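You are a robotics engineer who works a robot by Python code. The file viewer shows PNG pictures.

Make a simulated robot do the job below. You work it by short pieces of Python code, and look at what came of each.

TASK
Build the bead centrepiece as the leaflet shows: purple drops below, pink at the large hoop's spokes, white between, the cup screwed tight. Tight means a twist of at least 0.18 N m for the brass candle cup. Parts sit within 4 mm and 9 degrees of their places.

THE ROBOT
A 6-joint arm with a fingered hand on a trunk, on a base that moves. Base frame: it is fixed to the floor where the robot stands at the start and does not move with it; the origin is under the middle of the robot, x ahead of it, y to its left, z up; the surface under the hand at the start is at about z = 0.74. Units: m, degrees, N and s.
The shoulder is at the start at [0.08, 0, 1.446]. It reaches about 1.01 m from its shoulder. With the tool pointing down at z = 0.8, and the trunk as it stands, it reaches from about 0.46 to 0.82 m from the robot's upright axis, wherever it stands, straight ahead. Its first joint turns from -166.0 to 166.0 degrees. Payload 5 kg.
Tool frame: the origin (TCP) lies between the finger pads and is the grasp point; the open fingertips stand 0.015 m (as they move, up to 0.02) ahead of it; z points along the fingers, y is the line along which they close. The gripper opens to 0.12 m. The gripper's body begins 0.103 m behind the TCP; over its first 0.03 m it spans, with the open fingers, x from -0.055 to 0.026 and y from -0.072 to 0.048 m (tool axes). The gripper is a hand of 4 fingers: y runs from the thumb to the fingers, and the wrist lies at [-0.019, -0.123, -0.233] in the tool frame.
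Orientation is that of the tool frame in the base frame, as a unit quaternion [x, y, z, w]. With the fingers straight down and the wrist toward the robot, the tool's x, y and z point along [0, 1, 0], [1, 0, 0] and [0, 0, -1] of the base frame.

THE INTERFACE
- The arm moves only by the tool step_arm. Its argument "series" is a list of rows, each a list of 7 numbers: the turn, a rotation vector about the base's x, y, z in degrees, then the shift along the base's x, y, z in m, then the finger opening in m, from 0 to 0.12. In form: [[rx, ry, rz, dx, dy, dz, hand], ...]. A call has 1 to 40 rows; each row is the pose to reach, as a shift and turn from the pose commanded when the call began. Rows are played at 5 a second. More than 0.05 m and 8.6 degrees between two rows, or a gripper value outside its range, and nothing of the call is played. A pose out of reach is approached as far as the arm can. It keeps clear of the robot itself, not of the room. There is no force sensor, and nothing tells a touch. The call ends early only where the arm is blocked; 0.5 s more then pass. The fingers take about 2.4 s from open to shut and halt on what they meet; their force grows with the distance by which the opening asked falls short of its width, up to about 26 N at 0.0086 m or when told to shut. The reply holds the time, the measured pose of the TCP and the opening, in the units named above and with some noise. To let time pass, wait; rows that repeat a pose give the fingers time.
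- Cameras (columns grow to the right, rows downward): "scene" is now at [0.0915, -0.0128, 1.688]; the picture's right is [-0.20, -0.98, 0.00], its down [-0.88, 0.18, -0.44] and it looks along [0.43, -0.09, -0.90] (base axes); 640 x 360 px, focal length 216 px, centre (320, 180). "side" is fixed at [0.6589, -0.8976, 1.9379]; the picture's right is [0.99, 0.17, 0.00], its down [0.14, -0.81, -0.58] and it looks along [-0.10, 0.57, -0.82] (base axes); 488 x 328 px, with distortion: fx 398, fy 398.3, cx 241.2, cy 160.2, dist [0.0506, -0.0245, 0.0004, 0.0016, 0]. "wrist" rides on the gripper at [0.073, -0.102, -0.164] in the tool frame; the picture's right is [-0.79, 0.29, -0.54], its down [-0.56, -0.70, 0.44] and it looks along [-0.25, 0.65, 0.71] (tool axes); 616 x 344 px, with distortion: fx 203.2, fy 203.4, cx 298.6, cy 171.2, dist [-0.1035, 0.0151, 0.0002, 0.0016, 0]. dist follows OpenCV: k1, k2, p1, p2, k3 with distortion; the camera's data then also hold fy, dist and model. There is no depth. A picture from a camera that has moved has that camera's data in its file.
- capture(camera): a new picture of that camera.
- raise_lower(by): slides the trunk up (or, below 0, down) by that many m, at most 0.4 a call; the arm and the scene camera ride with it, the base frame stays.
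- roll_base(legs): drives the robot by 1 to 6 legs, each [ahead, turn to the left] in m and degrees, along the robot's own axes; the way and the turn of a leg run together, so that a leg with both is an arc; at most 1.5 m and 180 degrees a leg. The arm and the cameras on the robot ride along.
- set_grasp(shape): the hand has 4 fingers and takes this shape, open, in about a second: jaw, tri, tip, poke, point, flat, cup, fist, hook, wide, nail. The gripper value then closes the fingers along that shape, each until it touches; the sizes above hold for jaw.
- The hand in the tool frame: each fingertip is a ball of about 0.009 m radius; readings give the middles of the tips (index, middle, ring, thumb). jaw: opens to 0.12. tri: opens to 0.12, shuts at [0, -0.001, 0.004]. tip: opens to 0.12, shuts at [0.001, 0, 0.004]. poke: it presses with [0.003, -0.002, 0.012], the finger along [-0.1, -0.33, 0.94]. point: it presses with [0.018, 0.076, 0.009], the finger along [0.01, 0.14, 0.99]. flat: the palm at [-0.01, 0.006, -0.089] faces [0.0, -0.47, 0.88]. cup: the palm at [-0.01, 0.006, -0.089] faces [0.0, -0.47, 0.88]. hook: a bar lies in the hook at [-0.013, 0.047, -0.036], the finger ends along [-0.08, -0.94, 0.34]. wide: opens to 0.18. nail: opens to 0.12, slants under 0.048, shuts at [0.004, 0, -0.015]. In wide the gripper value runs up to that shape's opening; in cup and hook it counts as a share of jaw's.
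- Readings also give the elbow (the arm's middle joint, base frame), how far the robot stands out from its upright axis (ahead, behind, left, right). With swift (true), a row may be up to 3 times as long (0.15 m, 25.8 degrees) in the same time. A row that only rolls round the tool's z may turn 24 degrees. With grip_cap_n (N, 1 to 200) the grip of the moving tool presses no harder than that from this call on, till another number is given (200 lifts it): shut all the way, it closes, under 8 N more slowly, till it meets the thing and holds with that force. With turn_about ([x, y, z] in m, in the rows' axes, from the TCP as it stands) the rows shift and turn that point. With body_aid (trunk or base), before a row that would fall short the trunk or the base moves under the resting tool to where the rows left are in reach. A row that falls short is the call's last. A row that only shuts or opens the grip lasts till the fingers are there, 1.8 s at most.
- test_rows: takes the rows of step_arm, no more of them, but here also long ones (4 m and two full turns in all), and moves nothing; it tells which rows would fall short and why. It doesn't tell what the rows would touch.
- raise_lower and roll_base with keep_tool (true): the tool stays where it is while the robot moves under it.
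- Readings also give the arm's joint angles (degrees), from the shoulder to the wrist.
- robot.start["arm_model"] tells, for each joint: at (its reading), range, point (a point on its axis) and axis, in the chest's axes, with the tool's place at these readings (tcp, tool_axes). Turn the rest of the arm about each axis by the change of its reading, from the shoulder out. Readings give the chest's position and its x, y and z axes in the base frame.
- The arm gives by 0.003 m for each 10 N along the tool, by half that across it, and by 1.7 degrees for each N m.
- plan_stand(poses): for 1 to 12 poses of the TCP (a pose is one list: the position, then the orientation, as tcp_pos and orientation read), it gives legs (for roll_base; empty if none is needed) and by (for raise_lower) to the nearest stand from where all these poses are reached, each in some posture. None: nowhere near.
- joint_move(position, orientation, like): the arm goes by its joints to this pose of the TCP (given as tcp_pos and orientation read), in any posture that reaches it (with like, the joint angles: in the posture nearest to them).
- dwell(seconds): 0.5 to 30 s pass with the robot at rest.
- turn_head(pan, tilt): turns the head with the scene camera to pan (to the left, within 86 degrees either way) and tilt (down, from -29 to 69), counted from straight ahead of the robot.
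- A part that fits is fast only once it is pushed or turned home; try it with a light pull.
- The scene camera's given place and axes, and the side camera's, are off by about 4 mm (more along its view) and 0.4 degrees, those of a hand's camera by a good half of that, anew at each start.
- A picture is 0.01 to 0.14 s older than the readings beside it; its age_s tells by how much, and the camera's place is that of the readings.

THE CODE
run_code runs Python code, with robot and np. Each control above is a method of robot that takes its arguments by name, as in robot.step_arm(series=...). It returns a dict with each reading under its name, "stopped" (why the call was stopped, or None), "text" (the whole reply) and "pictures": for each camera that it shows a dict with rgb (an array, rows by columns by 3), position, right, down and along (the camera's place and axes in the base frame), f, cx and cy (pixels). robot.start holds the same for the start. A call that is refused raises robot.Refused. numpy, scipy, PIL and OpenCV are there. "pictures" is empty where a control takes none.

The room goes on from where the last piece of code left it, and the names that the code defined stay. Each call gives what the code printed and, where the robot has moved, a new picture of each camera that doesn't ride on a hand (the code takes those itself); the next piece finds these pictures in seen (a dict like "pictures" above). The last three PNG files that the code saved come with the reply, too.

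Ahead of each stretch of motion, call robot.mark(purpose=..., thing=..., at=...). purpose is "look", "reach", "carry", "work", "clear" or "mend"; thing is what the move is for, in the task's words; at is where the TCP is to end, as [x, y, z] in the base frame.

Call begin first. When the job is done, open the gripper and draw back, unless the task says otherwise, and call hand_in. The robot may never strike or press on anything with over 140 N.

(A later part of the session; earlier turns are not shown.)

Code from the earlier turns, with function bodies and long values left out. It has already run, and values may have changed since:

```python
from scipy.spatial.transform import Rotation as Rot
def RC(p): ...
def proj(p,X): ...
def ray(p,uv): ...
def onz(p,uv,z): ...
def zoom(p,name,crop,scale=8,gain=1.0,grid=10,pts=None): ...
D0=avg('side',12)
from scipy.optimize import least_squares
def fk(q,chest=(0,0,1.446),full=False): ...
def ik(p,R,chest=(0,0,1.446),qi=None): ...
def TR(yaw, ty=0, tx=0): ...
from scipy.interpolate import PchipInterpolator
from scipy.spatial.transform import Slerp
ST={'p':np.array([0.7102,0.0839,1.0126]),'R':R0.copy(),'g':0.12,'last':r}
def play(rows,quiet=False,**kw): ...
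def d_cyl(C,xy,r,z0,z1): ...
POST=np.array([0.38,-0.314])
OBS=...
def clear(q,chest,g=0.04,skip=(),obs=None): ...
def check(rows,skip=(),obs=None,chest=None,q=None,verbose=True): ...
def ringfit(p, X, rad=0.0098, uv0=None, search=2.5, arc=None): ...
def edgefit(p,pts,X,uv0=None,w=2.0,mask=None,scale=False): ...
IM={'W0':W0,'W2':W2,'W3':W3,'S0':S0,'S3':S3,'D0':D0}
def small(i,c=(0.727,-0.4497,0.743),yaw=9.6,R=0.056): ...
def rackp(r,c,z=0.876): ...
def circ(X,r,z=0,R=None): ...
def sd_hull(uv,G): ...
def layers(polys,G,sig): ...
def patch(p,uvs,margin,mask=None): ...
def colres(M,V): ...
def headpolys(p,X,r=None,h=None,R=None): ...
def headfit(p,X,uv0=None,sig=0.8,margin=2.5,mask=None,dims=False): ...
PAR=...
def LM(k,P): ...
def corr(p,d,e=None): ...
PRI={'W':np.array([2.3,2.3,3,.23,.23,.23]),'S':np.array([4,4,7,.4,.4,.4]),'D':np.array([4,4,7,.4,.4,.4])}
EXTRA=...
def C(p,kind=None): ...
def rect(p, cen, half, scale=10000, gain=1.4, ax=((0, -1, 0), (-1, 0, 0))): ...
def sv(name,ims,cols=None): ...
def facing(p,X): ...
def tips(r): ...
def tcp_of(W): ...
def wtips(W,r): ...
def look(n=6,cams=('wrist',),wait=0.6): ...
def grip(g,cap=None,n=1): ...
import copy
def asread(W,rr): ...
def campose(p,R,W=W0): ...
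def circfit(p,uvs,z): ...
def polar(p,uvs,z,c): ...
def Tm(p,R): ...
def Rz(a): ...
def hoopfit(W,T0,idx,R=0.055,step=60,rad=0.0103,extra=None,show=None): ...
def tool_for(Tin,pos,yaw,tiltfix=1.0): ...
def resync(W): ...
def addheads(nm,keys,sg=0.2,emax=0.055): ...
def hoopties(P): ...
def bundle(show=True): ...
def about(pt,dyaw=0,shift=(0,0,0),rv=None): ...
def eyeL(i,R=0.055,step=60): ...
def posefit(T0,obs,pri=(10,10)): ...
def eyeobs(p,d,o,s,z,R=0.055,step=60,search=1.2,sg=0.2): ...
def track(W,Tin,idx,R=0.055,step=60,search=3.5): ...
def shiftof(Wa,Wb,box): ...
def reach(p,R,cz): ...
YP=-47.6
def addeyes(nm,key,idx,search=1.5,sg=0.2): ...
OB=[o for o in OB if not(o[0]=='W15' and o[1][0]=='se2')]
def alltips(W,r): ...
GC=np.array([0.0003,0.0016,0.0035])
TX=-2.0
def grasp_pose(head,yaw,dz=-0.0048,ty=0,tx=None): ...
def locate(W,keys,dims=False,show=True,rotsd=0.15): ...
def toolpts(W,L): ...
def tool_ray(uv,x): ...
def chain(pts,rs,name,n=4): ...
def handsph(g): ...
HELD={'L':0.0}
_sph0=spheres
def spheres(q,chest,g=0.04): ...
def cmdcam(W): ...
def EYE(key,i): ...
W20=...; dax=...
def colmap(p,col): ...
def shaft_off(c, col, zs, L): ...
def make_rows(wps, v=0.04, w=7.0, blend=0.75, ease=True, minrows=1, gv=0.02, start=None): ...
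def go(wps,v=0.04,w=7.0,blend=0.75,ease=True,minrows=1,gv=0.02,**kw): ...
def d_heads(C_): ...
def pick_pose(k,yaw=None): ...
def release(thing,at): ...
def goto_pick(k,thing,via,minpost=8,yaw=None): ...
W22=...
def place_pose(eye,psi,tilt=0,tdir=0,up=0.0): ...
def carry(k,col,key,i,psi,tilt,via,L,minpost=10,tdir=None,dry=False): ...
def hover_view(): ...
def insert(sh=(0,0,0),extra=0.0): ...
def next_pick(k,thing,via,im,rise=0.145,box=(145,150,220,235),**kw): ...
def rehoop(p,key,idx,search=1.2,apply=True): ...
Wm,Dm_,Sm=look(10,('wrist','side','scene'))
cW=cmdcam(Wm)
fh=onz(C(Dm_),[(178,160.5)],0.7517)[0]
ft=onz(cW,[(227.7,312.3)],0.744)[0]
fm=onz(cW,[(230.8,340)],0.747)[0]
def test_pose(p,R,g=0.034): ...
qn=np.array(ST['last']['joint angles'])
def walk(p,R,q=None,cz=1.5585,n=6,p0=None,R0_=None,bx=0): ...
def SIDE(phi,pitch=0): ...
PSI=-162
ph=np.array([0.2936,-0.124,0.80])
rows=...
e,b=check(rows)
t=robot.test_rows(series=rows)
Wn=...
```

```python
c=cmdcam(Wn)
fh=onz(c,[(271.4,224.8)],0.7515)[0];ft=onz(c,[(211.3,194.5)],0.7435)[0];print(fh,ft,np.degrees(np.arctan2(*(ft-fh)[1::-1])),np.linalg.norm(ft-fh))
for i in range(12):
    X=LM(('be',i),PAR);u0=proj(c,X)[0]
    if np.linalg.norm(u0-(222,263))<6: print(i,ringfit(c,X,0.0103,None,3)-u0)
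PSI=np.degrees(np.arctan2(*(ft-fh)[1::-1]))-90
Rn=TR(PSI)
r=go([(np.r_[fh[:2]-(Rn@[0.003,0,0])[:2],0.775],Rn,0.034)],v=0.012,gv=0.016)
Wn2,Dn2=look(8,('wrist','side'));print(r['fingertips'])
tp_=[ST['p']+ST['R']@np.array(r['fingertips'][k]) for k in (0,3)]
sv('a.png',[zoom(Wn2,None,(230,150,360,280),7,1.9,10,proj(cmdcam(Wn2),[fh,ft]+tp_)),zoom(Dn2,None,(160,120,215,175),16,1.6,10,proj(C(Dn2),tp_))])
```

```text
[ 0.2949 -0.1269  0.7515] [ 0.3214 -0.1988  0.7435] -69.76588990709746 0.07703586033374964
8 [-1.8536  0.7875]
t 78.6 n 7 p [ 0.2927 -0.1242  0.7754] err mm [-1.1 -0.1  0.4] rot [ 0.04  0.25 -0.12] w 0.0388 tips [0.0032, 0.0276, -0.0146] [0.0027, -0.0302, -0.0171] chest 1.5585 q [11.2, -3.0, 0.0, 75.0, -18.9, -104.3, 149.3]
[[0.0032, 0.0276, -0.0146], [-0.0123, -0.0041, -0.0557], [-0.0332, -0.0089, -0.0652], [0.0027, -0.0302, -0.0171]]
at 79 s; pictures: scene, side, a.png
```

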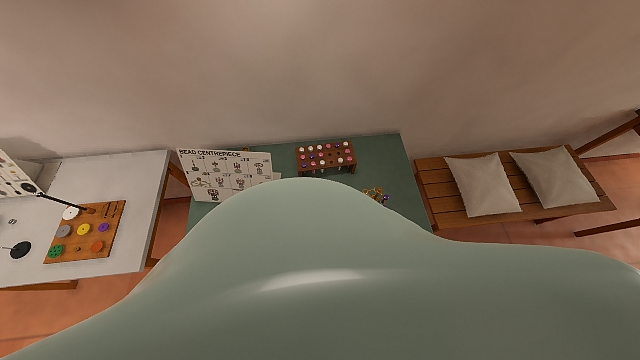

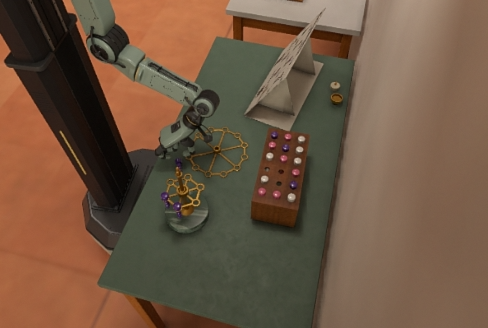

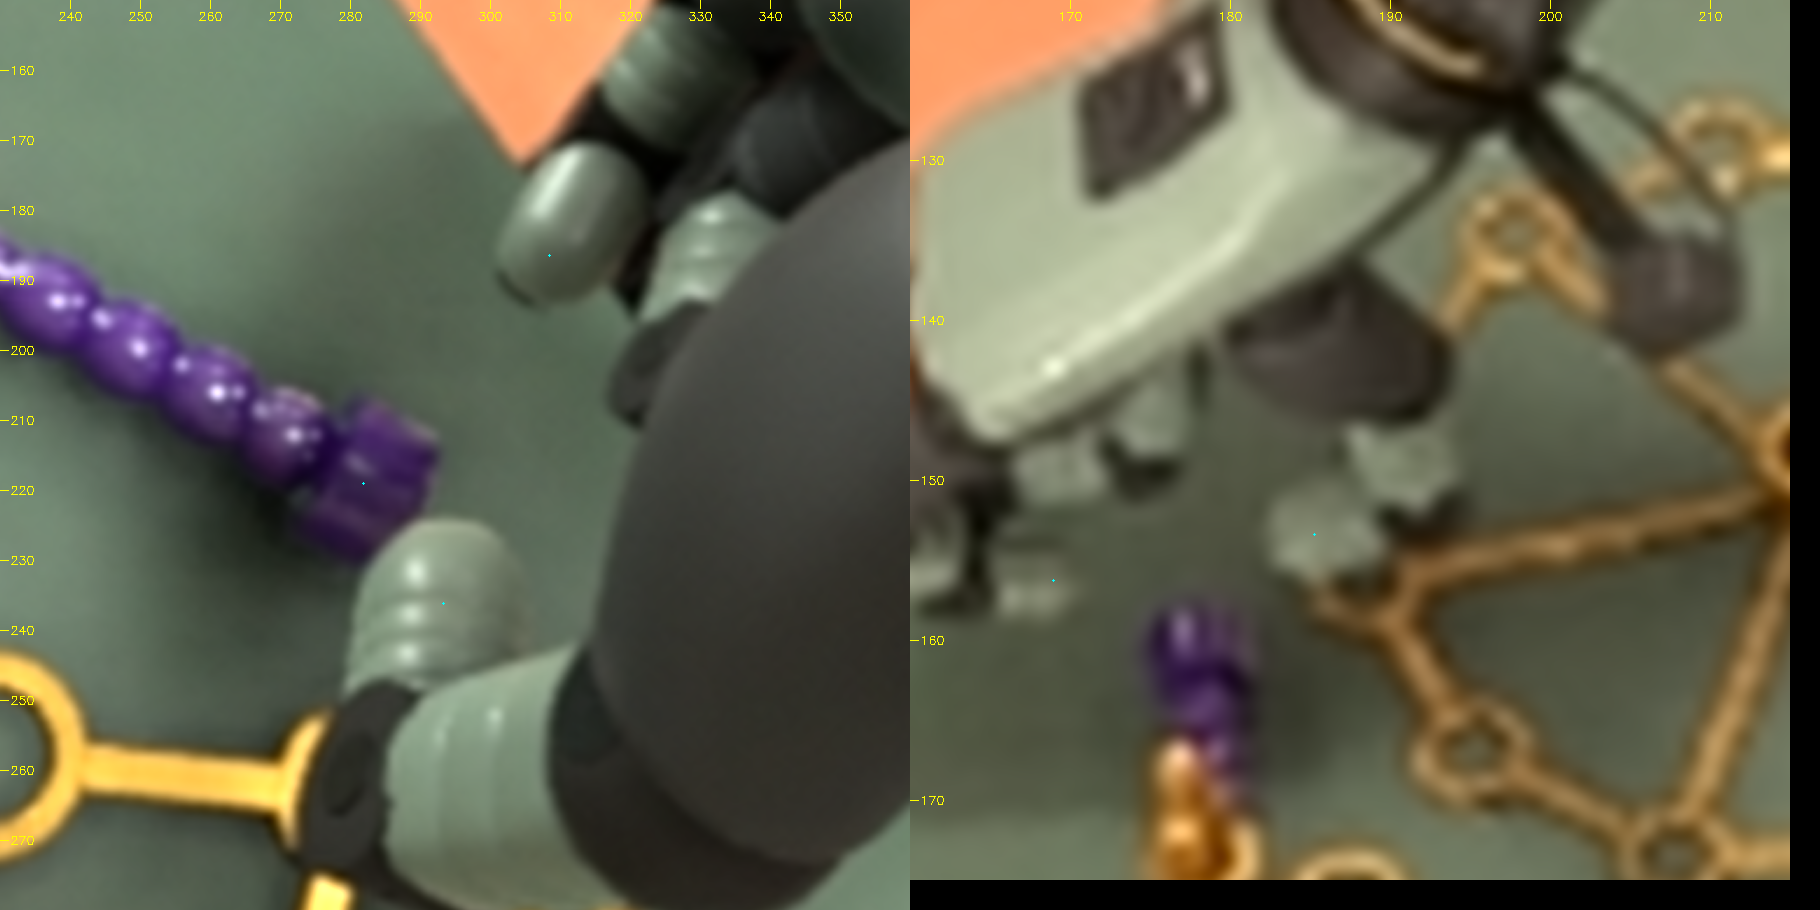

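```python
def Rl_(t,d): return Rot.from_rotvec(t*np.array([-np.sin(np.radians(d)),np.cos(np.radians(d)),0]),degrees=True).as_matrix()
def mixcam(W,p,R):
    # camera at the commanded place; its axes halfway between commanded and given
    Rg_=tcp_of(W)[1];Rm_=Slerp([0,1],Rot.from_matrix([R,Rg_]))(0.5).as_matrix();return campose(np.array(p),Rm_,W)
IM['Wn']=mixcam(Wn,(0.2936,-0.124,0.80),TR(-162));IM['Wn2']=mixcam(Wn2,ST['p'],ST['R'])
IM['Wm']=mixcam(Wm,(0.3247,-0.2856,0.9705),Rl_(4,149.1)@TR(-105,0,TX))
IM['W20']=mixcam(W20,tcp_of(W20)[0]-np.array([-1.2463,-0.8938,-0.1002])*1e-3,Rl_(3,210.5)@TR(-55,0,TX))
IM['W22']=mixcam(W22,(0.6608,-0.2236,0.8754),TR(YP,0,TX));IM['Dm']=Dm_
PAR['se3']=PAR['se2'].copy();PAR['se2']=PAR['se2']+[0.00013,0.00014,0,1.45,0]
_LM=LM
def LM(k,P):
    if k[0] in ('se3','be3'):
        x,y,z,a,R=P[k[0]];a=np.radians(a+k[1]*(60 if k[0][0]=='s' else 30));return np.array([x+R*np.cos(a),y+R*np.sin(a),z])
    return _LM(k,P)
addeyes('W20','se2',(0,1,2,4,5),1.5);addeyes('Wm','se3',(0,1,2),2);addeyes('Dm','se3',(0,1,2,5),0.8)
for nm in ('Wn','Wn2','Wm'):
    for i in range(12):
        u0=proj(C(IM[nm]),LM(('be',i),PAR))[0]
        if 20<u0[0]<245 and 20<u0[1]<325: addeyes(nm,'be',(i,),3.0)
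addheads('W22',[(0,0),(0,1),(1,0),(1,1),(1,2),(2,0),(2,1),(2,2),(2,3)],0.2,0.06)
EXTRA.pop(-1)
EXTRA.append(lambda P:[(P['se3'][4]-P['se'][4])/1e-4,(P['se3'][2]-P['se2'][2])/3e-4])
EWD={n:0.6 for n in ('eWn','eWn2','eWm','eW20','eW22')}
def bundle(show=True):
    used=sorted({o[0] for o in OB})
    for nm in used:
        if nm[0] in 'WS': PAR.setdefault('e'+nm,np.zeros(6))
    keys=list(PAR);sz=[len(PAR[k]) for k in keys];by={nm:[o for o in OB if o[0]==nm] for nm in used}
    un=lambda x:dict(zip(keys,np.split(x,np.cumsum(sz)[:-1])))
    def f(x,parts=False):
        P=un(x);res=[];d={}
        for nm,os_ in by.items():
            c=corr(IM[nm],P[nm[0]],P.get('e'+nm));E=proj(c,[LM(o[1],P) for o in os_])-np.array([o[2] for o in os_]);d[nm]=E
            z=E/np.array([o[3] for o in os_])[:,None];res.append((z/(1+(z/2.5)**2)**0.25).ravel())
        if parts: return d
        res+=[P[k]/v for k,v in PRI.items()]+[P[k]/np.array([EWD.get(k,1.1) if k[1]=='W' else .3]*3+[.08 if k[1]=='W' else .04]*3) for k in keys if k[0]=='e']+[np.array(g(P)) for g in EXTRA]
        return np.concatenate(res)
    s=least_squares(f,np.concatenate([PAR[k] for k in keys]),x_scale='jac',max_nfev=10)
    PAR.update(un(s.x));sd=un(np.sqrt(np.diag(np.linalg.pinv(s.jac.T@s.jac))))
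    for k in keys:
        if k in show: print(k,PAR[k],'+-',sd[k])
    print({k:round(float(np.sqrt(np.mean(v**2))),2) for k,v in f(s.x,True).items()},'chi2',np.sum(s.fun**2))
    print({k:np.round(RC(IM[k[1:]]).T@PAR[k][:3],1).tolist() for k in PAR if k[:2]=='eW'})
    return f(s.x,True)
PAR_old=copy.deepcopy(PAR)
E=bundle(('W','D','rack','se','se2','se3','be','post','c1','c2','tip','cup','candle','corner'))
```

```text
W20 se2 0 [188.6 186.2] [-1.08  0.15]
W20 se2 1 [181.4 229. ] [-1.08  0.15]
W20 se2 2 [221.9 255. ] [-1.24  0.03]
W20 se2 4 [258.6 196.4] [-0.97 -0.16]
W20 se2 5 [227.2 174.4] [-1.02  0.04]
Wm se3 0 [185.5 213.6] [-0.4   0.12]
Wm se3 1 [218.4 246.1] [-0.4  0.4]
Wm se3 2 [259.3 233.8] [-0.89 -0.31]
Dm se3 0 [199.8 186.5] [-0.12  0.15]
Dm se3 1 [187.2 176.7] [-0.01 -0.06]
Dm se3 2 [170.  181.6] [-0.21  0.03]
Dm se3 5 [195.3 202. ] [0.07 0.05]
Wn be 8 [223.8 261.7] [-1.75  0.84]
Wn be 9 [166.4 289.4] [-2.04  0.73]
Wn2 be 8 [229.8 256.5] [-1.39  1.25]
Wn2 be 9 [165.5 284.3] [-1.69  1.2 ]
numpy/_core/fromnumeric.py:3860: RuntimeWarning: Mean of empty slice.
  return _methods._mean(a, axis=axis, dtype=dtype,
numpy/_core/_methods.py:144: RuntimeWarning: invalid value encountered in scalar divide
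  ret = ret.dtype.type(ret / rcount)
skip (0, 0) [0. 0.] nan
W [-0.8484 -1.4627 -0.7049 -0.1145  0.296  -0.0962] +- [0.6712 0.7033 0.7847 0.0717 0.0673 0.0753]
D [-2.1269  2.1747  4.4219 -0.2641  0.1    -0.1588] +- [1.9692 1.8247 2.0199 0.0746 0.0807 0.0748]
rack [ 0.625  -0.0392  0.8719 -2.6109  0.0461] +- [0.0004 0.0004 0.001  0.0871 0.0001]
se [ 0.728  -0.4566  0.743   9.8161  0.055 ] +- [0.0007 0.0007 0.0011 0.1324 0.0001]
be [ 0.4211 -0.0512  0.7428 -5.458   0.1049] +- [0.0004 0.0004 0.0011 0.1121 0.0003]
post [ 0.3776 -0.3194] +- [0.0005 0.0005]
c1 [0.8746] +- [0.0016]
c2 [0.9802] +- [0.0012]
tip [1.0117] +- [0.0012]
cup [0.8435 0.2705 0.7674] +- [0.0014 0.0014 0.0024]
candle [0.8366 0.3511 0.7567] +- [0.0016 0.0019 0.0028]
corner [ 0.8015 -0.6511  0.7384] +- [0.0018 0.0021 0.0017]
se2 [ 0.3778 -0.3188  0.879  30.5746  0.055 ] +- [0.0005 0.0005 0.0012 0.147  0.0001]
se3 [ 0.3775 -0.3192  0.879  29.3212  0.055 ] +- [0.0005 0.0006 0.0012 0.2147 0.0001]
{'D0': 0.08, 'D15': 0.09, 'D8': 0.05, 'Dm': 0.1, 'S0': 0.15, 'S3': 0.19, 'W0': 0.13, 'W14': 0.21, 'W15': 0.08, 'W16': 0.09, 'W17': 0.03, 'W2': 0.12, 'W20': 0.08, 'W22': 0.55, 'W3': 0.05, 'W4': 0.1, 'W7': 0.2, 'W8': 0.16, 'Wm': 0.23, 'Wn': 0.07, 'Wn2': 0.08} chi2 156.2718898729876
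{'eW0': [0.2, 0.1, 0.1], 'eW2': [0.4, 0.7, 0.1], 'eW3': [0.1, -1.0, 0.3], 'eW4': [-0.1, 0.1, -0.5], 'eW7': [-0.6, 0.2, -0.4], 'eW8': [0.3, 0.9, -0.6], 'eW14': [0.3, 0.3, 0.6], 'eW15': [-0.3, 0.1, -0.1], 'eW16': [0.2, -0.4, -0.5], 'eW17': [-1.0, -1.7, 0.2], 'eW20': [-0.1, -0.4, 0.1], 'eW22': [0.3, 0.6, -0.3], 'eWm': [0.2, 0.2, 0.2], 'eWn': [-0.1, 0.2, 0.2], 'eWn2': [-0.0, -0.3, 0.2]}
at 79 s; pictures: none, as the robot has not moved
```

```python
OB=[o for o in OB if not(o[0]=='W22' and np.linalg.norm(proj(corr(IM['W22'],PAR['W'],PAR['eW22']),LM(o[1],PAR))[0]-o[2])>0.6)]
PAR['se2']=PAR['se3'].copy();POST[:]=PAR['post']
OB_keep=list(OB)
fh=onz(C(IM['Wn']),[(271.4,224.8)],0.7505)[0];ft=onz(C(IM['Wn']),[(211.3,194.5)],0.7425)[0]
print(fh,onz(C(IM['Wn2']),[(282,219.2)],0.7505),onz(C(Dm_),[(178,160.7)],0.7505),ft)
NC=np.array([0.0030,-0.0013,0])
pg=np.r_[fh[:2]-(Rn@(NC+[-0.0005,-0.0015,0]))[:2],0.7375]
r=go([(pg+[0,0,0.022],Rn,0.029,0.010),(pg,Rn,0.029,0.007)],blend=0.4,gv=0.004)
Wn3,Dn3=look(8,('wrist','side'));print(r['fingertips'])
c=cmdcam(Wn3)
for i in (8,9):
    X=LM(('be',i),PAR);u0=proj(c,X)[0];print(i,u0,ringfit(c,X,0.0103,None,4)-u0)
tp_=[ST['p']+ST['R']@np.array(r['fingertips'][k]) for k in (0,3)]
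sv('a.png',[zoom(Wn3,None,(230,150,360,280),7,1.9,10,proj(c,[fh,ft]+tp_)),zoom(Dn3,None,(155,130,210,185),16,1.6,10,proj(C(Dn3),tp_))])
```

```text
[ 0.2948 -0.1269  0.7505] [[ 0.2948 -0.1266  0.7505]] [[ 0.2949 -0.126   0.7505]] [ 0.3212 -0.1984  0.7425]
t 80.4 n 7 p [ 0.2902 -0.1247  0.7364] err mm [-1.1  0.8 -1.1] rot [-0.22  0.29 -0.28] w 0.0294 tips [0.0037, 0.0248, -0.0146] [0.0031, -0.0235, -0.0163] chest 1.5585 q [11.3, -0.3, 0.0, 64.9, -18.5, -97.2, 151.6]
[[0.0037, 0.0248, -0.0146], [-0.0107, -0.0047, -0.056], [-0.0332, -0.0082, -0.0651], [0.0031, -0.0235, -0.0163]]
8 [240.7598 255.2366] [ 0.1071 -0.9071]
9 [162.866  289.7034] [ 0.1429 -1.4929]
at 80 s; pictures: scene, side, a.png
```

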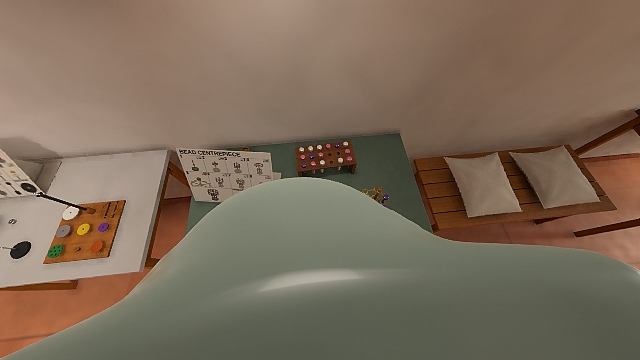

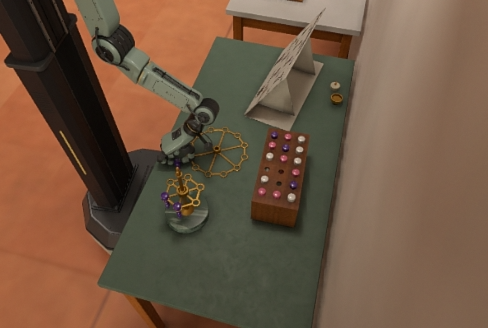

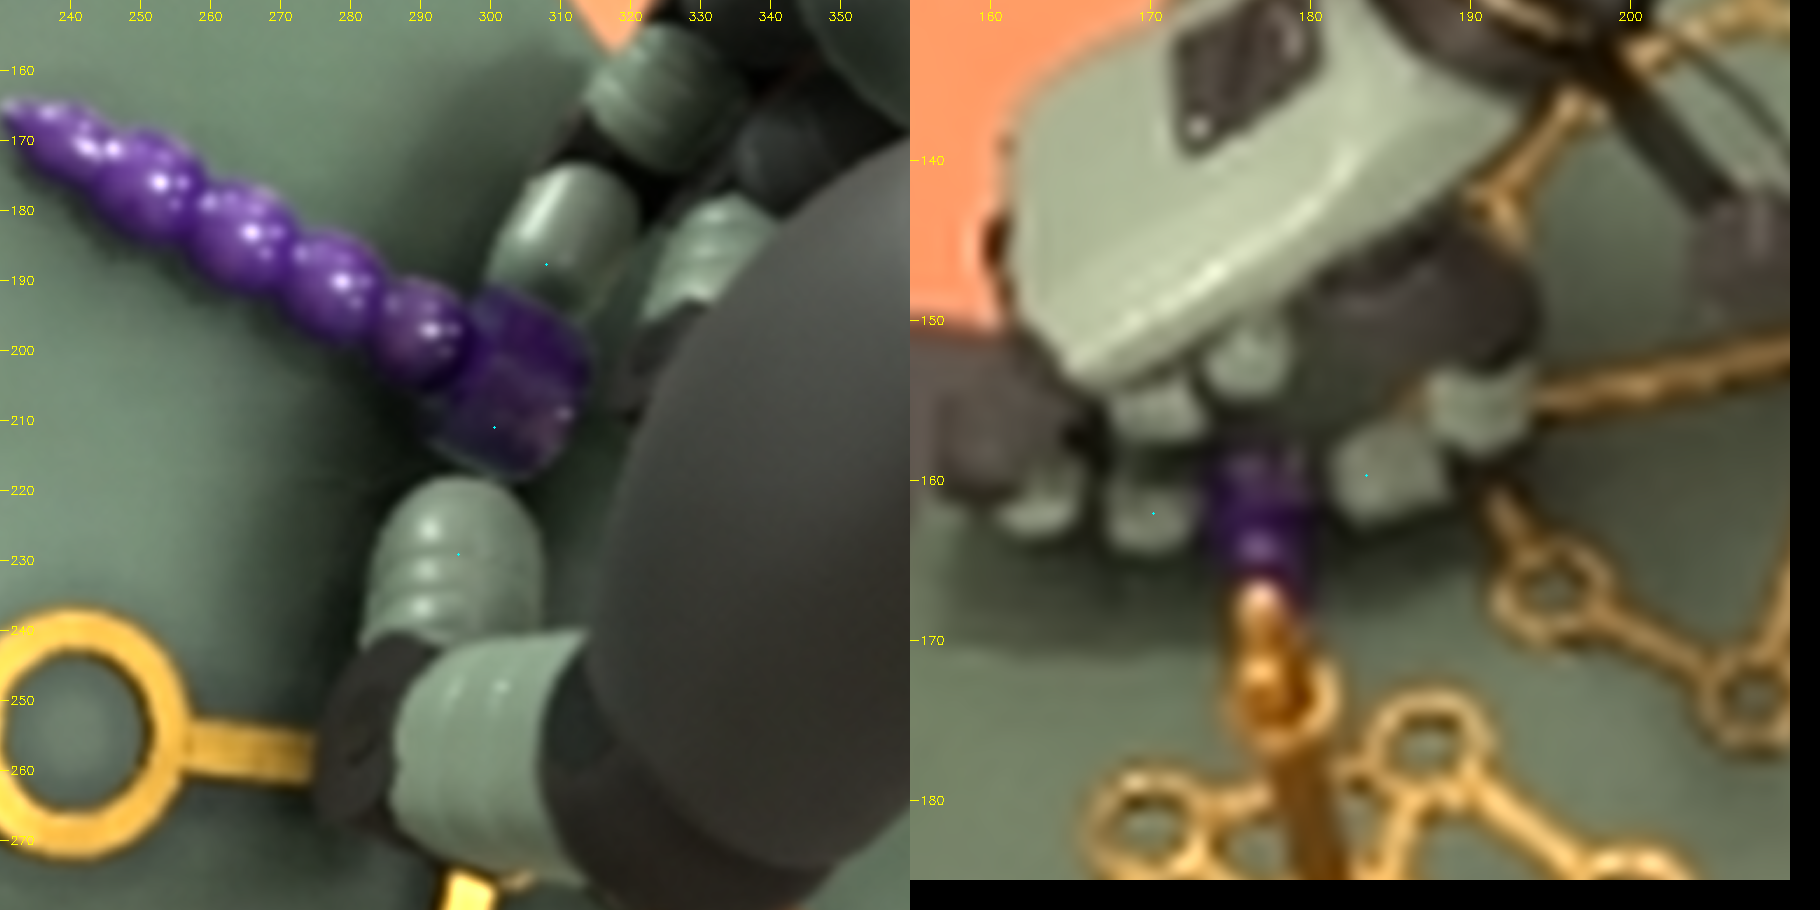

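```python
d=Rn@[0.0,0.002,0]
r=play([[0,0,0,d[0],d[1],-0.0028,0.029],[0,0,0,d[0],d[1],-0.0028,0.0]],grip_cap_n=5)
Wn4=look(6);print(r['fingertips'])
r=play([[0,0,0,0,0,0.008*k,0.0] for k in (0.5,1.5,2.5,3.5)])
Wn5,Dn5=look(8,('wrist','side'));print(r['fingertips'])
sv('a.png',[zoom(W,None,(220,150,350,270),7,1.9,10) for W in (Wn4,Wn5)])
zoom(Dn5,'b.png',(150,125,210,185),16,1.6,10)
```

```text
t 81.9 n 2 p [ 0.2894 -0.1256  0.7349] err mm [0.  0.6 0.2] rot [-0.12  0.23 -0.28] w 0.0193 tips [0.0037, 0.0177, -0.0154] [0.0023, -0.0197, -0.0171] chest 1.5585 q [11.6, -0.3, 0.0, 64.3, -18.6, -96.6, 151.6]
[[0.0037, 0.0177, -0.0154], [-0.0105, -0.005, -0.0621], [-0.0326, -0.0081, -0.0714], [0.0023, -0.0197, -0.0171]]
t 83.1 n 4 p [ 0.2872 -0.1256  0.7619] err mm [-2.2  0.6 -0.8] rot [ 0.04  0.25 -0.28] w 0.0187 tips [0.0037, 0.0177, -0.0154] [0.0023, -0.0197, -0.0171] chest 1.5585 q [11.6, -2.9, 0.0, 72.7, -18.9, -102.1, 149.7]
[[0.0037, 0.0177, -0.0154], [-0.0113, -0.0041, -0.0678], [-0.0334, -0.0061, -0.0759], [0.0023, -0.0197, -0.0171]]
at 83 s; pictures: scene, side, a.png, b.png
```

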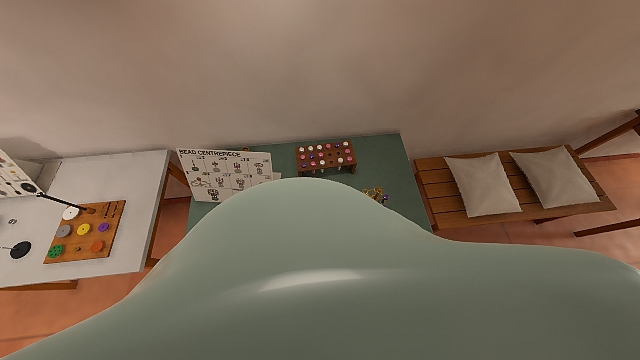

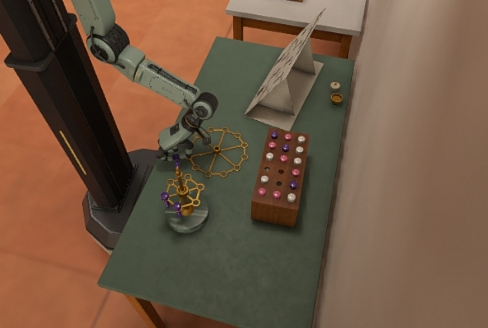

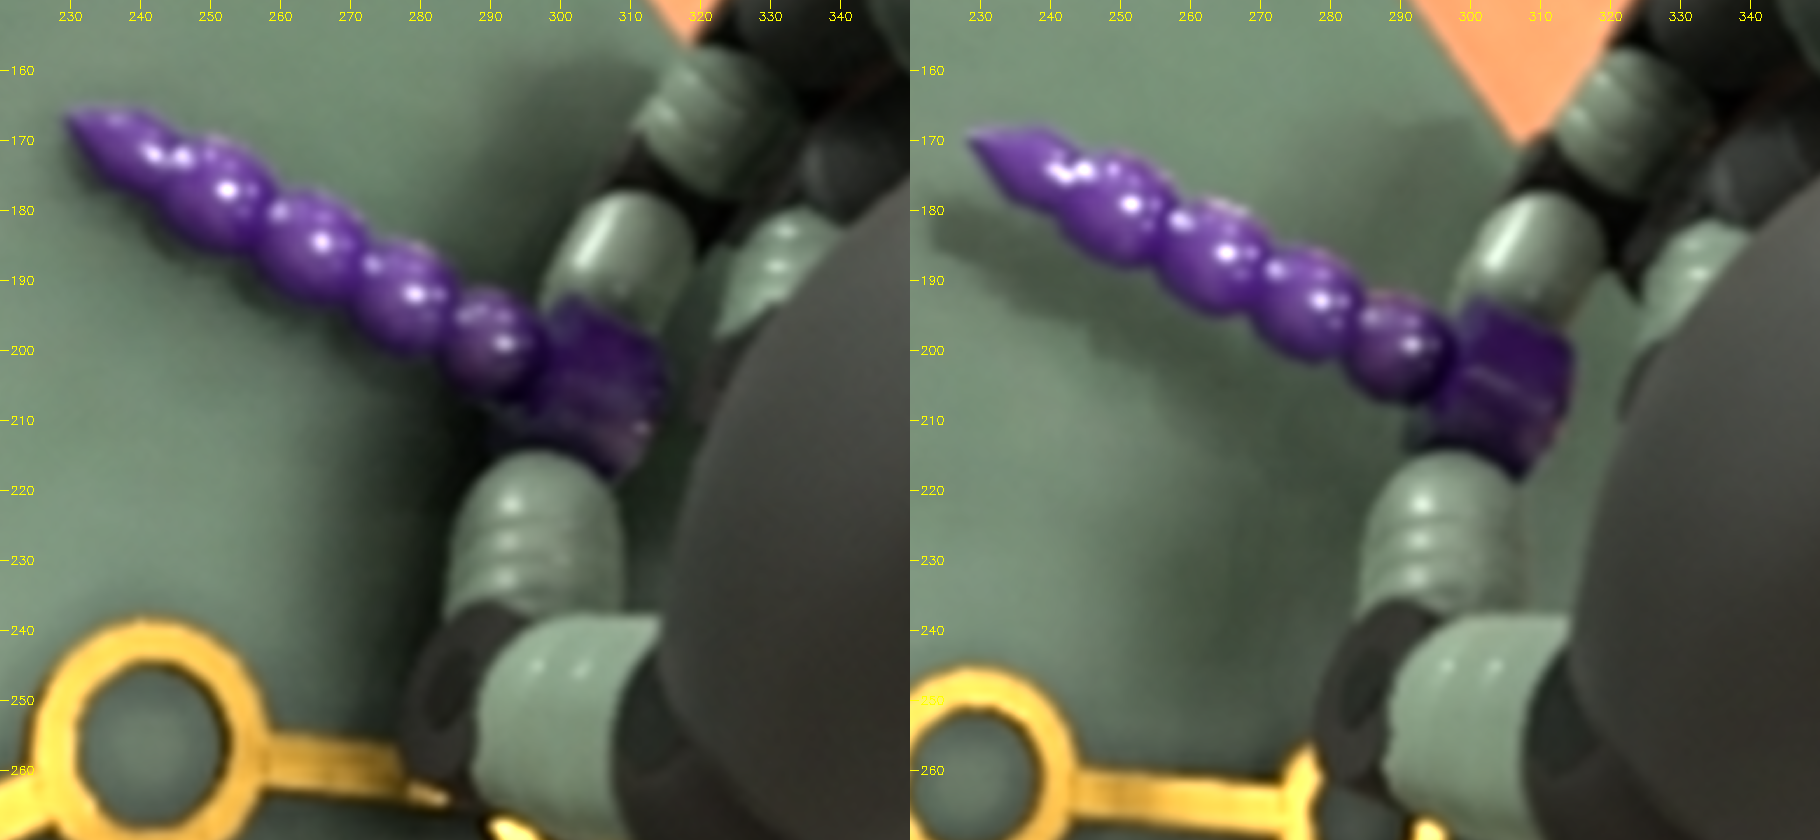

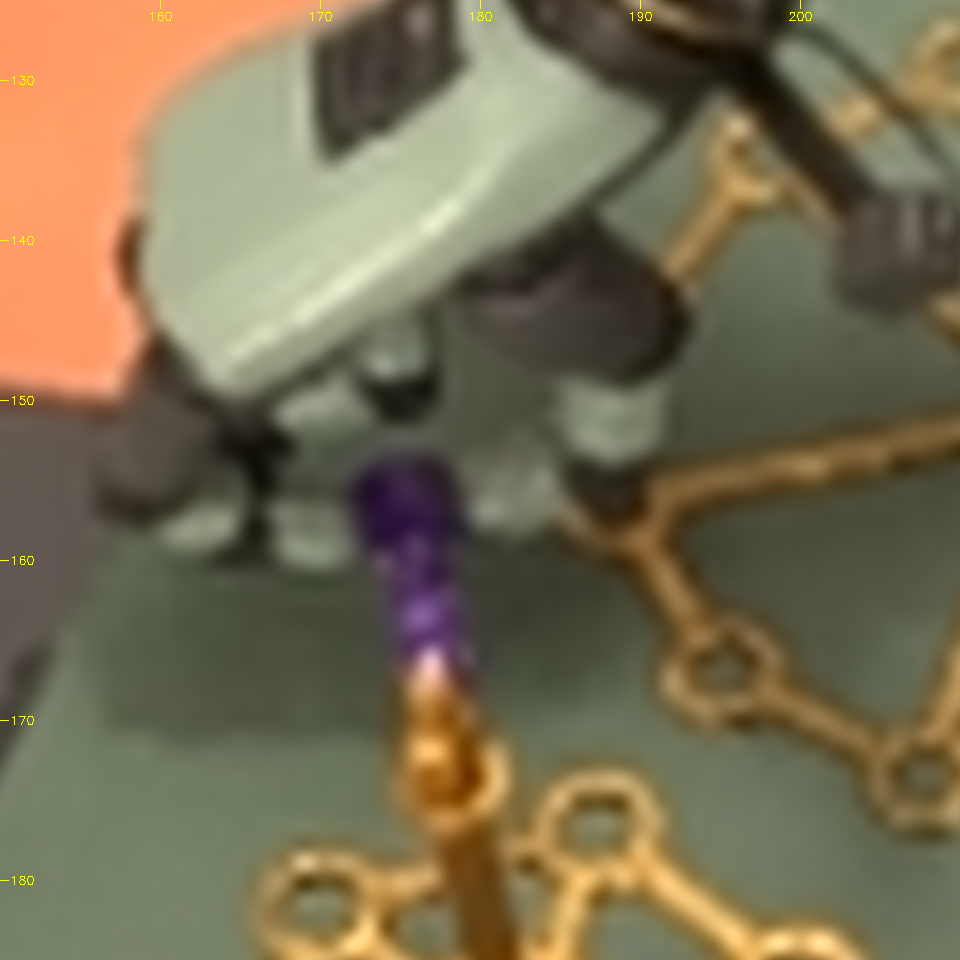

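```python
def toolcam():
    return C(campose(np.zeros(3),np.eye(3)))
def cast(uv,axis,val):
    c=toolcam();o=c['position'];d=ray(c,uv)[0];return o+d*(val-o[axis])/d[axis]
def at_len(uv,H,L,far=True):
    c=toolcam();o=c['position'];d=ray(c,uv)[0];b=d@(H-o);disc=b*b-((H-o)@(H-o)-L*L)
    return [o+d*(b+s*np.sqrt(max(disc,0))) for s in (-1,1)]
for y in (-0.001,0.001): print(cast((302.3,205.3),1,y),cast((228.3,170.0),1,y))
Hh=cast((302.3,205.3),1,0.0);print(at_len((228.3,170.0),Hh,0.077))
Tt=cast((228.3,170.0),1,0.0);dd=(Tt-Hh)/np.linalg.norm(Tt-Hh);print(dd,np.linalg.norm(Tt-Hh))
pitch=np.degrees(np.arctan2(dd[2],dd[0]));print(pitch)
HELD['pts']=[Hh+dd*s for s in np.arange(0,0.08,0.01)]
def spheres(q,chest,g=0.04):
    S=_sph0(q,chest,g);p,R=fk(q,np.array(chest))
    if HELD['L']>0: S+=[(p+R@(GC+dax*z),0.0065,'drop') for z in np.arange(0.012,HELD['L']-0.004,0.01)]
    S+=[(p+R@c,0.0065,'drop') for c in HELD.get('pts',[])]
    return S
chest=np.array([0.0005,-0.0004,1.5585])
qa,_=ik(ST['p'],ST['R'],chest,ST['last']['joint angles'])
for phi in (-95,-105,-115):
    R=SIDE(phi,pitch);p=EYE('se2',0)+[0,0,0.077+0.014]-R@Hh
    q,e=ik(p,R,chest,[8,0,0,55,-107,-70,43]);q2,e2=ik(p-[0,0,0.08],R,chest,q)
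    print(phi,q.round(),round(e,1),q2.round(),round(e2,1),clear(q2,chest,0.03))
```

```text
[ 0.0059 -0.001  -0.0199] [ 0.0782 -0.001  -0.0017]
[ 0.0046  0.001  -0.017 ] [0.0782 0.001  0.0016]
[array([ 0.0773, -0.0217, -0.035 ]), array([0.0784, 0.0035, 0.0055])]
[0.9696 0.     0.2447] 0.07522490473093105
14.164160794996647
-95 [ 18. -15.   0.  93. -87. -38.  14.] 0.0 [  18.  -10.    0.   74. -105.  -39.   36.] 0.0 {'post': (8, 'thumbtip'), 'rack': (102, 'index'), 'wall': (354, 'middle'), 'leaflet': (264, 'wrist'), 'table': (74, 'drop'), 'heads': (45, 'thumbtip'), 'hoop1': (-9, 'drop'), 'base': (49, 'drop')}
-105 [ 13. -11.   0.  90. -84. -53.  14.] 0.0 [ 13.  -6.   0.  70. -95. -53.  33.] 0.0 {'post': (6, 'thumbtip'), 'rack': (101, 'index'), 'wall': (352, 'index'), 'leaflet': (227, 'wrist'), 'table': (74, 'drop'), 'heads': (48, 'thumbtip'), 'hoop1': (-11, 'indextip'), 'base': (49, 'drop')}
-115 [ 10.  -6.   0.  85. -82. -66.  16.] 0.0 [ 10.  -0.   0.  64. -90. -65.  32.] 0.0 {'post': (7, 'thumbtip'), 'rack': (93, 'palm'), 'wall': (342, 'palm'), 'leaflet': (194, 'wrist'), 'table': (74, 'drop'), 'heads': (52, 'thumbtip'), 'hoop1': (-12, 'indextip'), 'base': (49, 'drop')}
at 83 s; pictures: none, as the robot has not moved
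```

```python
def joint_rows(qs,chest,g,v=0.035,w=7.0):
    qs=np.array(qs);n=len(qs);d=np.r_[0,np.cumsum(np.linalg.norm(np.diff(qs,axis=0),axis=1)**0.7)];f=PchipInterpolator(d/d[-1],qs,axis=0)
    poses=[fk(f(t),chest) for t in np.linspace(0,1,41)[1:]]
    return make_rows([(p,R,g) for p,R in poses],v=v,w=w,blend=0.0,start=g)
R=SIDE(-105,pitch);p=EYE('se2',0)+[0,0,0.077+0.016]-R@Hh
qh,e=ik(p,R,chest,[8,0,0,55,-107,-70,43])
q1,e1=ik(ST['p']+[0.01,0,0.045],ST['R'],chest,qa)
q2,e2=ik(p+[0.0,0.075,0.005],SIDE(-112,pitch+12),chest,qh);print(q1.round(),q2.round(),e,e1,e2)
rows=joint_rows([qa,q1,q2,qh],chest,0.0)
e,b=check(rows);t=robot.test_rows(series=rows);print(t['text'])
print([np.round(ST['p']+l[3:6],3).tolist() for l in rows[::3]])
```

```text
[  11.   -4.    0.   82.  -19. -110.  147.] [  1. -11.   0.  98. -69. -72.  12.] 2.0616694561649647e-13 3.0054347744589627e-13 3.7489058707602815e-13
rows 28 ik 0.0 {'post': (8, 'thumbtip', 27), 'rack': (135, 'index', 27), 'wall': (345, 'palm', 25), 'leaflet': (170, 'cam', 14), 'table': (20, 'indextip', 0), 'heads': (77, 'drop', 27), 'hoop1': (13, 'drop', 27), 'base': (63, 'drop', 0)} qmin [   1.  -11.   75.  -84. -109.   12.] qmax [ 13.  -3.  98. -19. -53. 149.]
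every row is in reach
fingertips at the last pose, as now bent (base frame): [[0.441, -0.3, 0.973], [0.432, -0.25, 1.0], [0.431, -0.246, 1.023], [0.405, -0.289, 0.974]]
[[0.291, -0.126, 0.774], [0.317, -0.129, 0.821], [0.331, -0.135, 0.833], [0.341, -0.143, 0.845], [0.348, -0.156, 0.859], [0.356, -0.173, 0.878], [0.367, -0.194, 0.903], [0.387, -0.217, 0.937], [0.428, -0.241, 0.985], [0.42, -0.311, 0.973]]
at 83 s; pictures: scene, side
```

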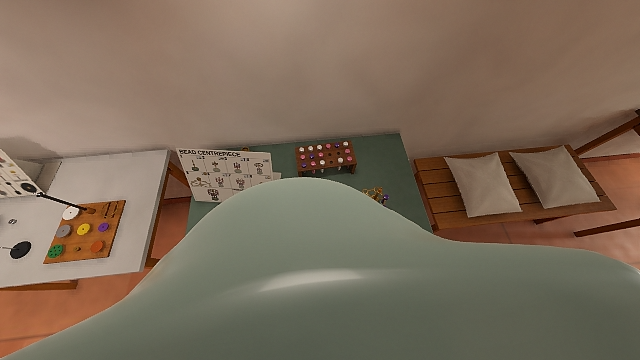

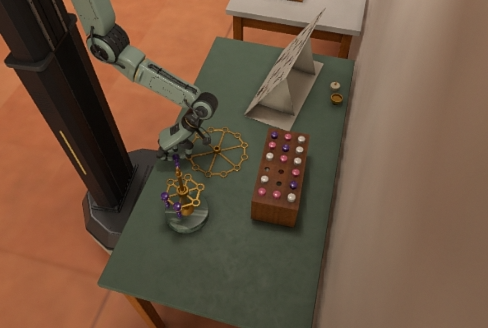

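```python
robot.mark(purpose='mend',thing='purple drop',at=np.round(p-[0,0,0.083],4).tolist())
r=play(rows)
Wn6,Dn6=look(8,('wrist','side'));print(r['fingertips'])
c=cmdcam(Wn6)
pts=np.vstack([circ(LM(('se2',j),PAR),0.0103)[::2] for j in range(6)]+[[ST['p']+ST['R']@(Hh+dd*s) for s in (0,0.04,0.077,0.093)]])
sv('a.png',[zoom(Wn6,None,(190,110,340,250),7,1.7,10,proj(c,pts)),zoom(Dn6,None,(165,150,220,205),16,1.5,10,proj(C(Dn6),pts))])
```

```text
t 89.1 n 28 p [ 0.4207 -0.3122  0.9732] err mm [ 0.3 -1.4  0.1] rot [-0.12  0.18 -0.26] w 0.0187 tips [0.0037, 0.0177, -0.0154] [0.0023, -0.0197, -0.0171] chest 1.5585 q [13.2, -10.9, 0.0, 90.0, -84.2, -53.2, 13.8]
[[0.0037, 0.0177, -0.0154], [-0.0113, -0.0041, -0.0678], [-0.0334, -0.0061, -0.0759], [0.0023, -0.0197, -0.0171]]
at 89 s; pictures: scene, side
```

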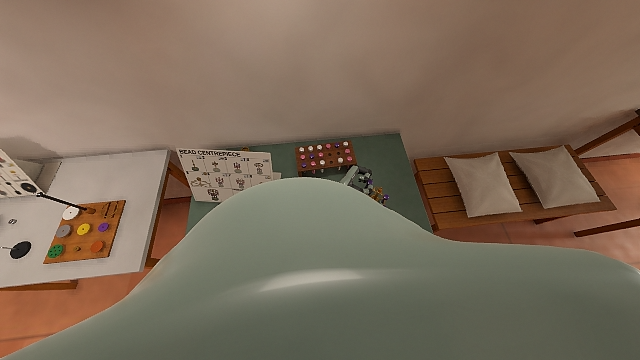

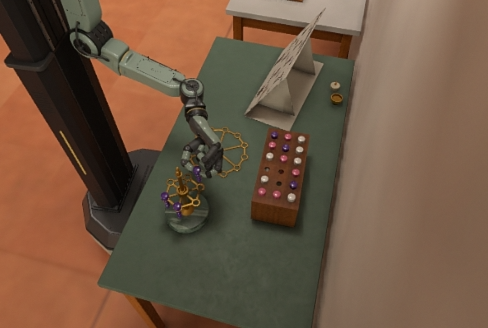

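```python
sv('h1.png',[zoom(Wn6,None,(190,110,340,250),6,1.7,10,proj(c,pts)),zoom(Dn6,None,(165,150,220,205),15,1.5,10,proj(C(Dn6),pts))])
import os;print(os.listdir('.'))
```

```text
['now.json', '.link', '.new', 'si.png', 'a.png', 'h1.png', '.mark', 'c.png', 'sc.png', 'w.png', '.shown', 'printed.txt', 'pics', 'b.png']
at 89 s; pictures: h1.png
```

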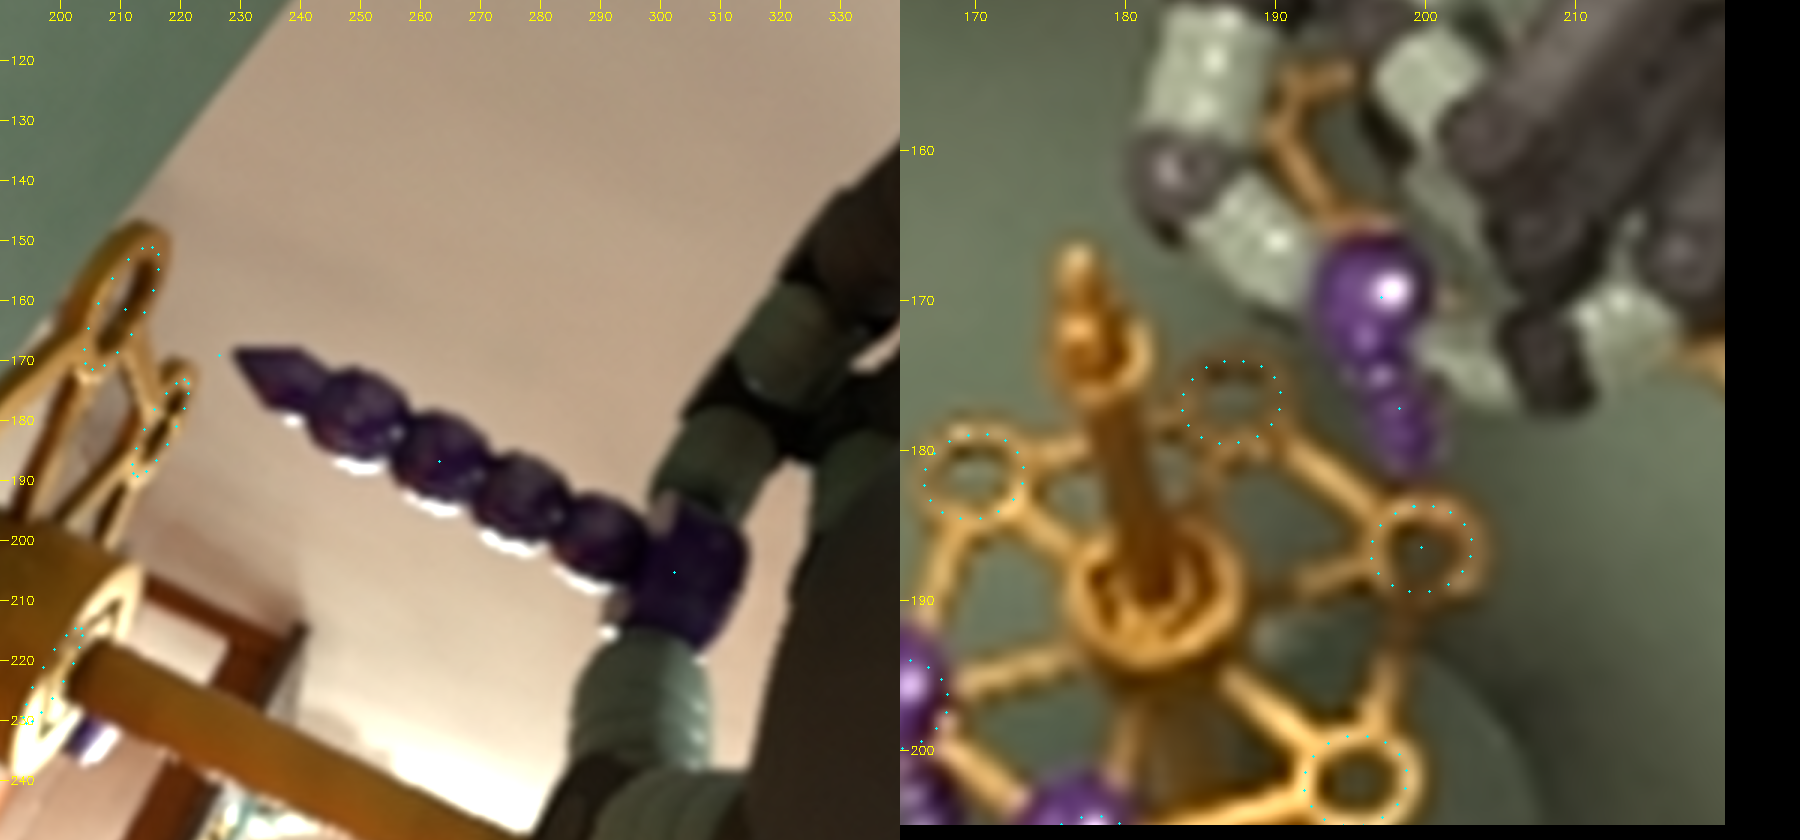

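```python
p_=ST['p'].copy()
r=go([(p_-[0,0,0.03],ST['R'],0,0.010),(p_-[0,0,0.068],ST['R'],0,0.016),(p_-[0,0,0.081],ST['R'],0,0.008)],blend=0.5)
Wn7,Dn7=look(6,('wrist','side'))
c=cmdcam(Wn7);pts=np.vstack([circ(LM(('se2',j),PAR),0.0103)[::2] for j in range(6)])
sv('h2.png',[zoom(Wn7,None,(200,130,350,270),6,1.7,10,proj(c,pts)),zoom(Dn7,None,(165,160,220,215),15,1.5,10,proj(C(Dn7),pts))])
```

```text
t 91.3 n 9 p [ 0.42   -0.3109  0.8915] err mm [-0.4 -0.1 -0.6] rot [ 0.08 -0.01  0.06] w 0.0187 tips [0.0037, 0.0177, -0.0154] [0.002, -0.0199, -0.0173] chest 1.5585 q [13.2, -6.2, 0.0, 70.8, -95.1, -52.6, 32.1]
at 91 s; pictures: scene, side, h2.png
```

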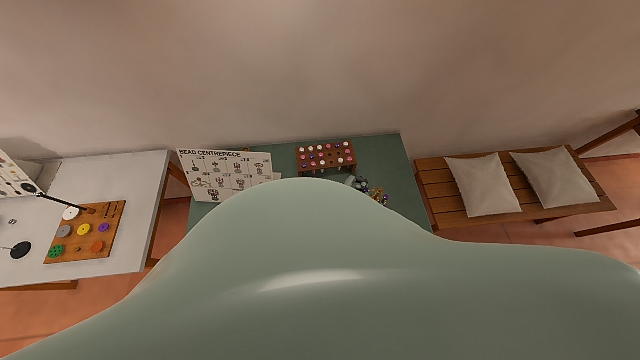

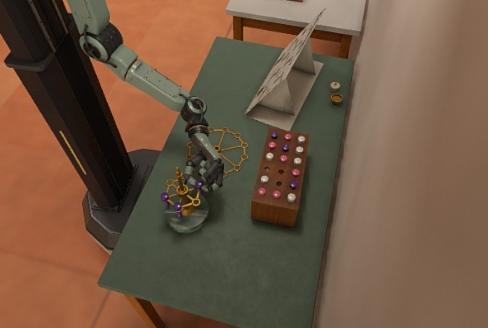

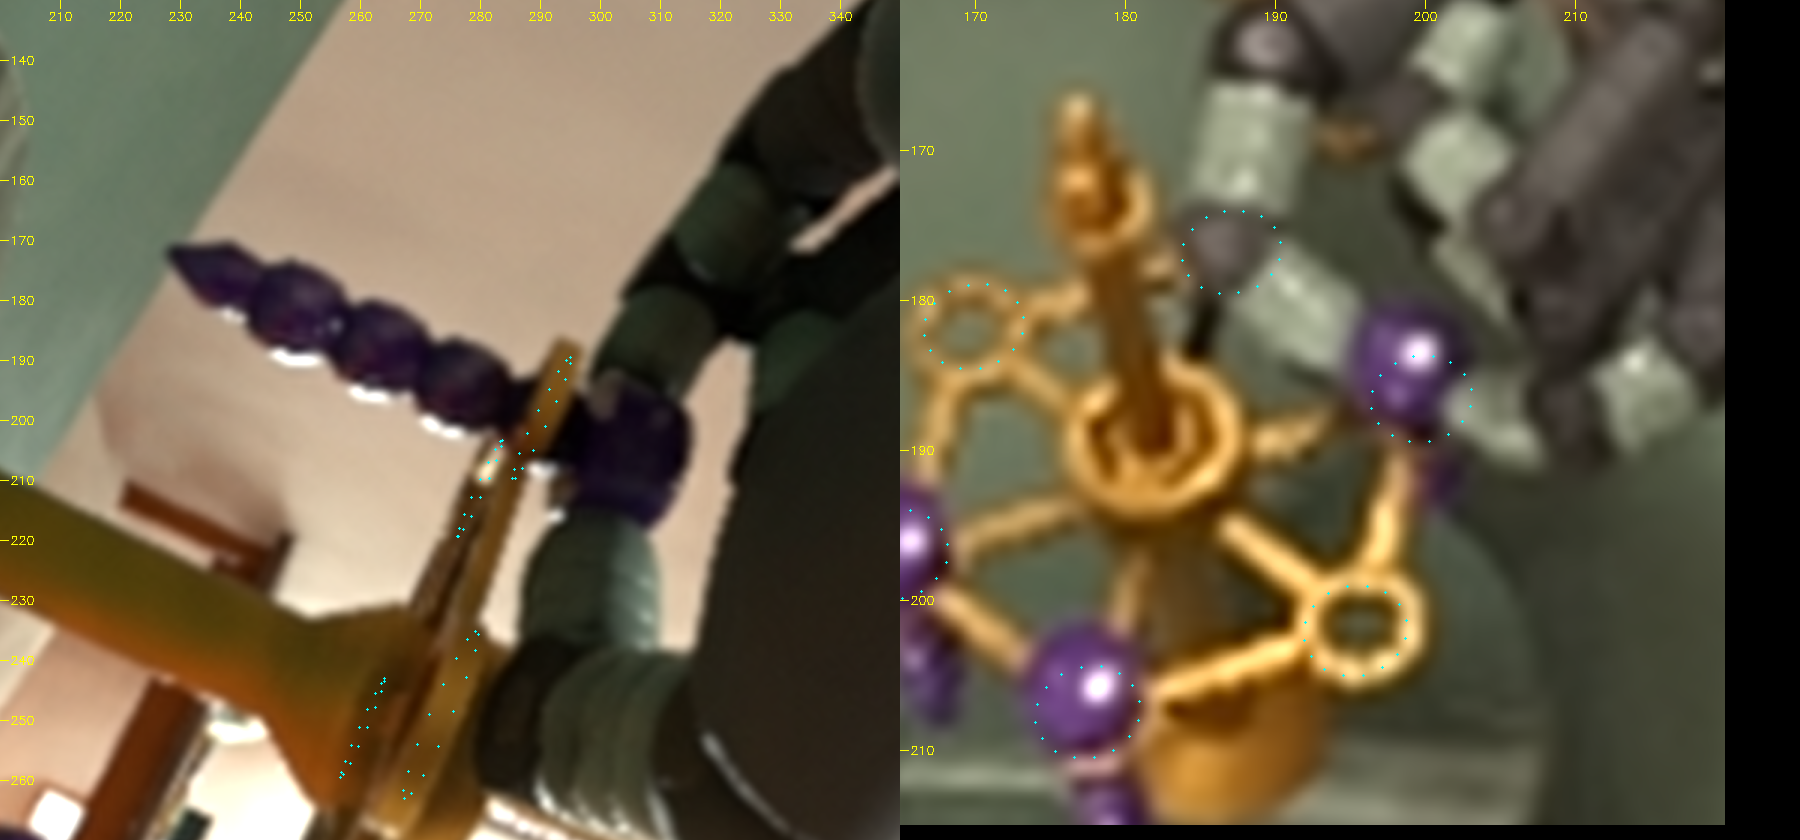

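```python
def locate_eyes(c,key,idx,search=4,rad=0.0103):
    X=np.array([LM((key,i),PAR) for i in idx]);U=np.array([ringfit(c,x,rad,None,search) for x in X])
    def mk(x): q=dict(c);q['position']=c['position']+x*1e-3;return q
    s=least_squares(lambda x:np.r_[(proj(mk(x),X)-U).ravel()/0.2,x/5],np.zeros(3));return s.x,np.sqrt(np.diag(np.linalg.inv(s.jac.T@s.jac)))
pg3=np.r_[fh[:2]-(Rn@(NC+[-0.0005,-0.0015,0]))[:2],0.7375];pg4=pg3+Rn@[0,0.002,0]+[0,0,-0.0028];pg5=pg4+[0,0,0.028]
for W,p_ in ((Wn3,pg3),(Wn4,pg4),(Wn5,pg5)):
    c=C(mixcam(W,p_,Rn));idx=[i for i in range(12) if 15<proj(c,LM(('be',i),PAR))[0][0]<260 and proj(c,LM(('be',i),PAR))[0][1]<322]
    print(p_,idx,locate_eyes(c,'be',idx),(tcp_of(W)[0]-p_)*1000)
sv('h3.png',[zoom(W,None,(272,165,332,255),9,2.2,10) for W in (Wn2,Wn6,Wn7)])
zoom(Dn7,'h4.png',(180,165,218,197),30,1.6,5)
```

```text
[ 0.2913 -0.1255  0.7375] [8, 9] (array([ 0.5483,  0.7436, -0.0664]), array([0.1071, 0.1018, 0.5474])) [-1.115  -0.0774  1.0625]
[ 0.2894 -0.1262  0.7347] [8, 9] (array([1.2004, 0.1523, 0.2172]), array([0.1022, 0.1015, 0.5289])) [ 1.3184 -0.0914  0.8338]
[ 0.2894 -0.1262  0.7627] [8, 9] (array([-0.3639,  0.5685,  0.872 ]), array([0.1158, 0.1172, 0.7012])) [-2.0671 -0.4883  2.0607]
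at 91 s; pictures: h3.png, h4.png
```

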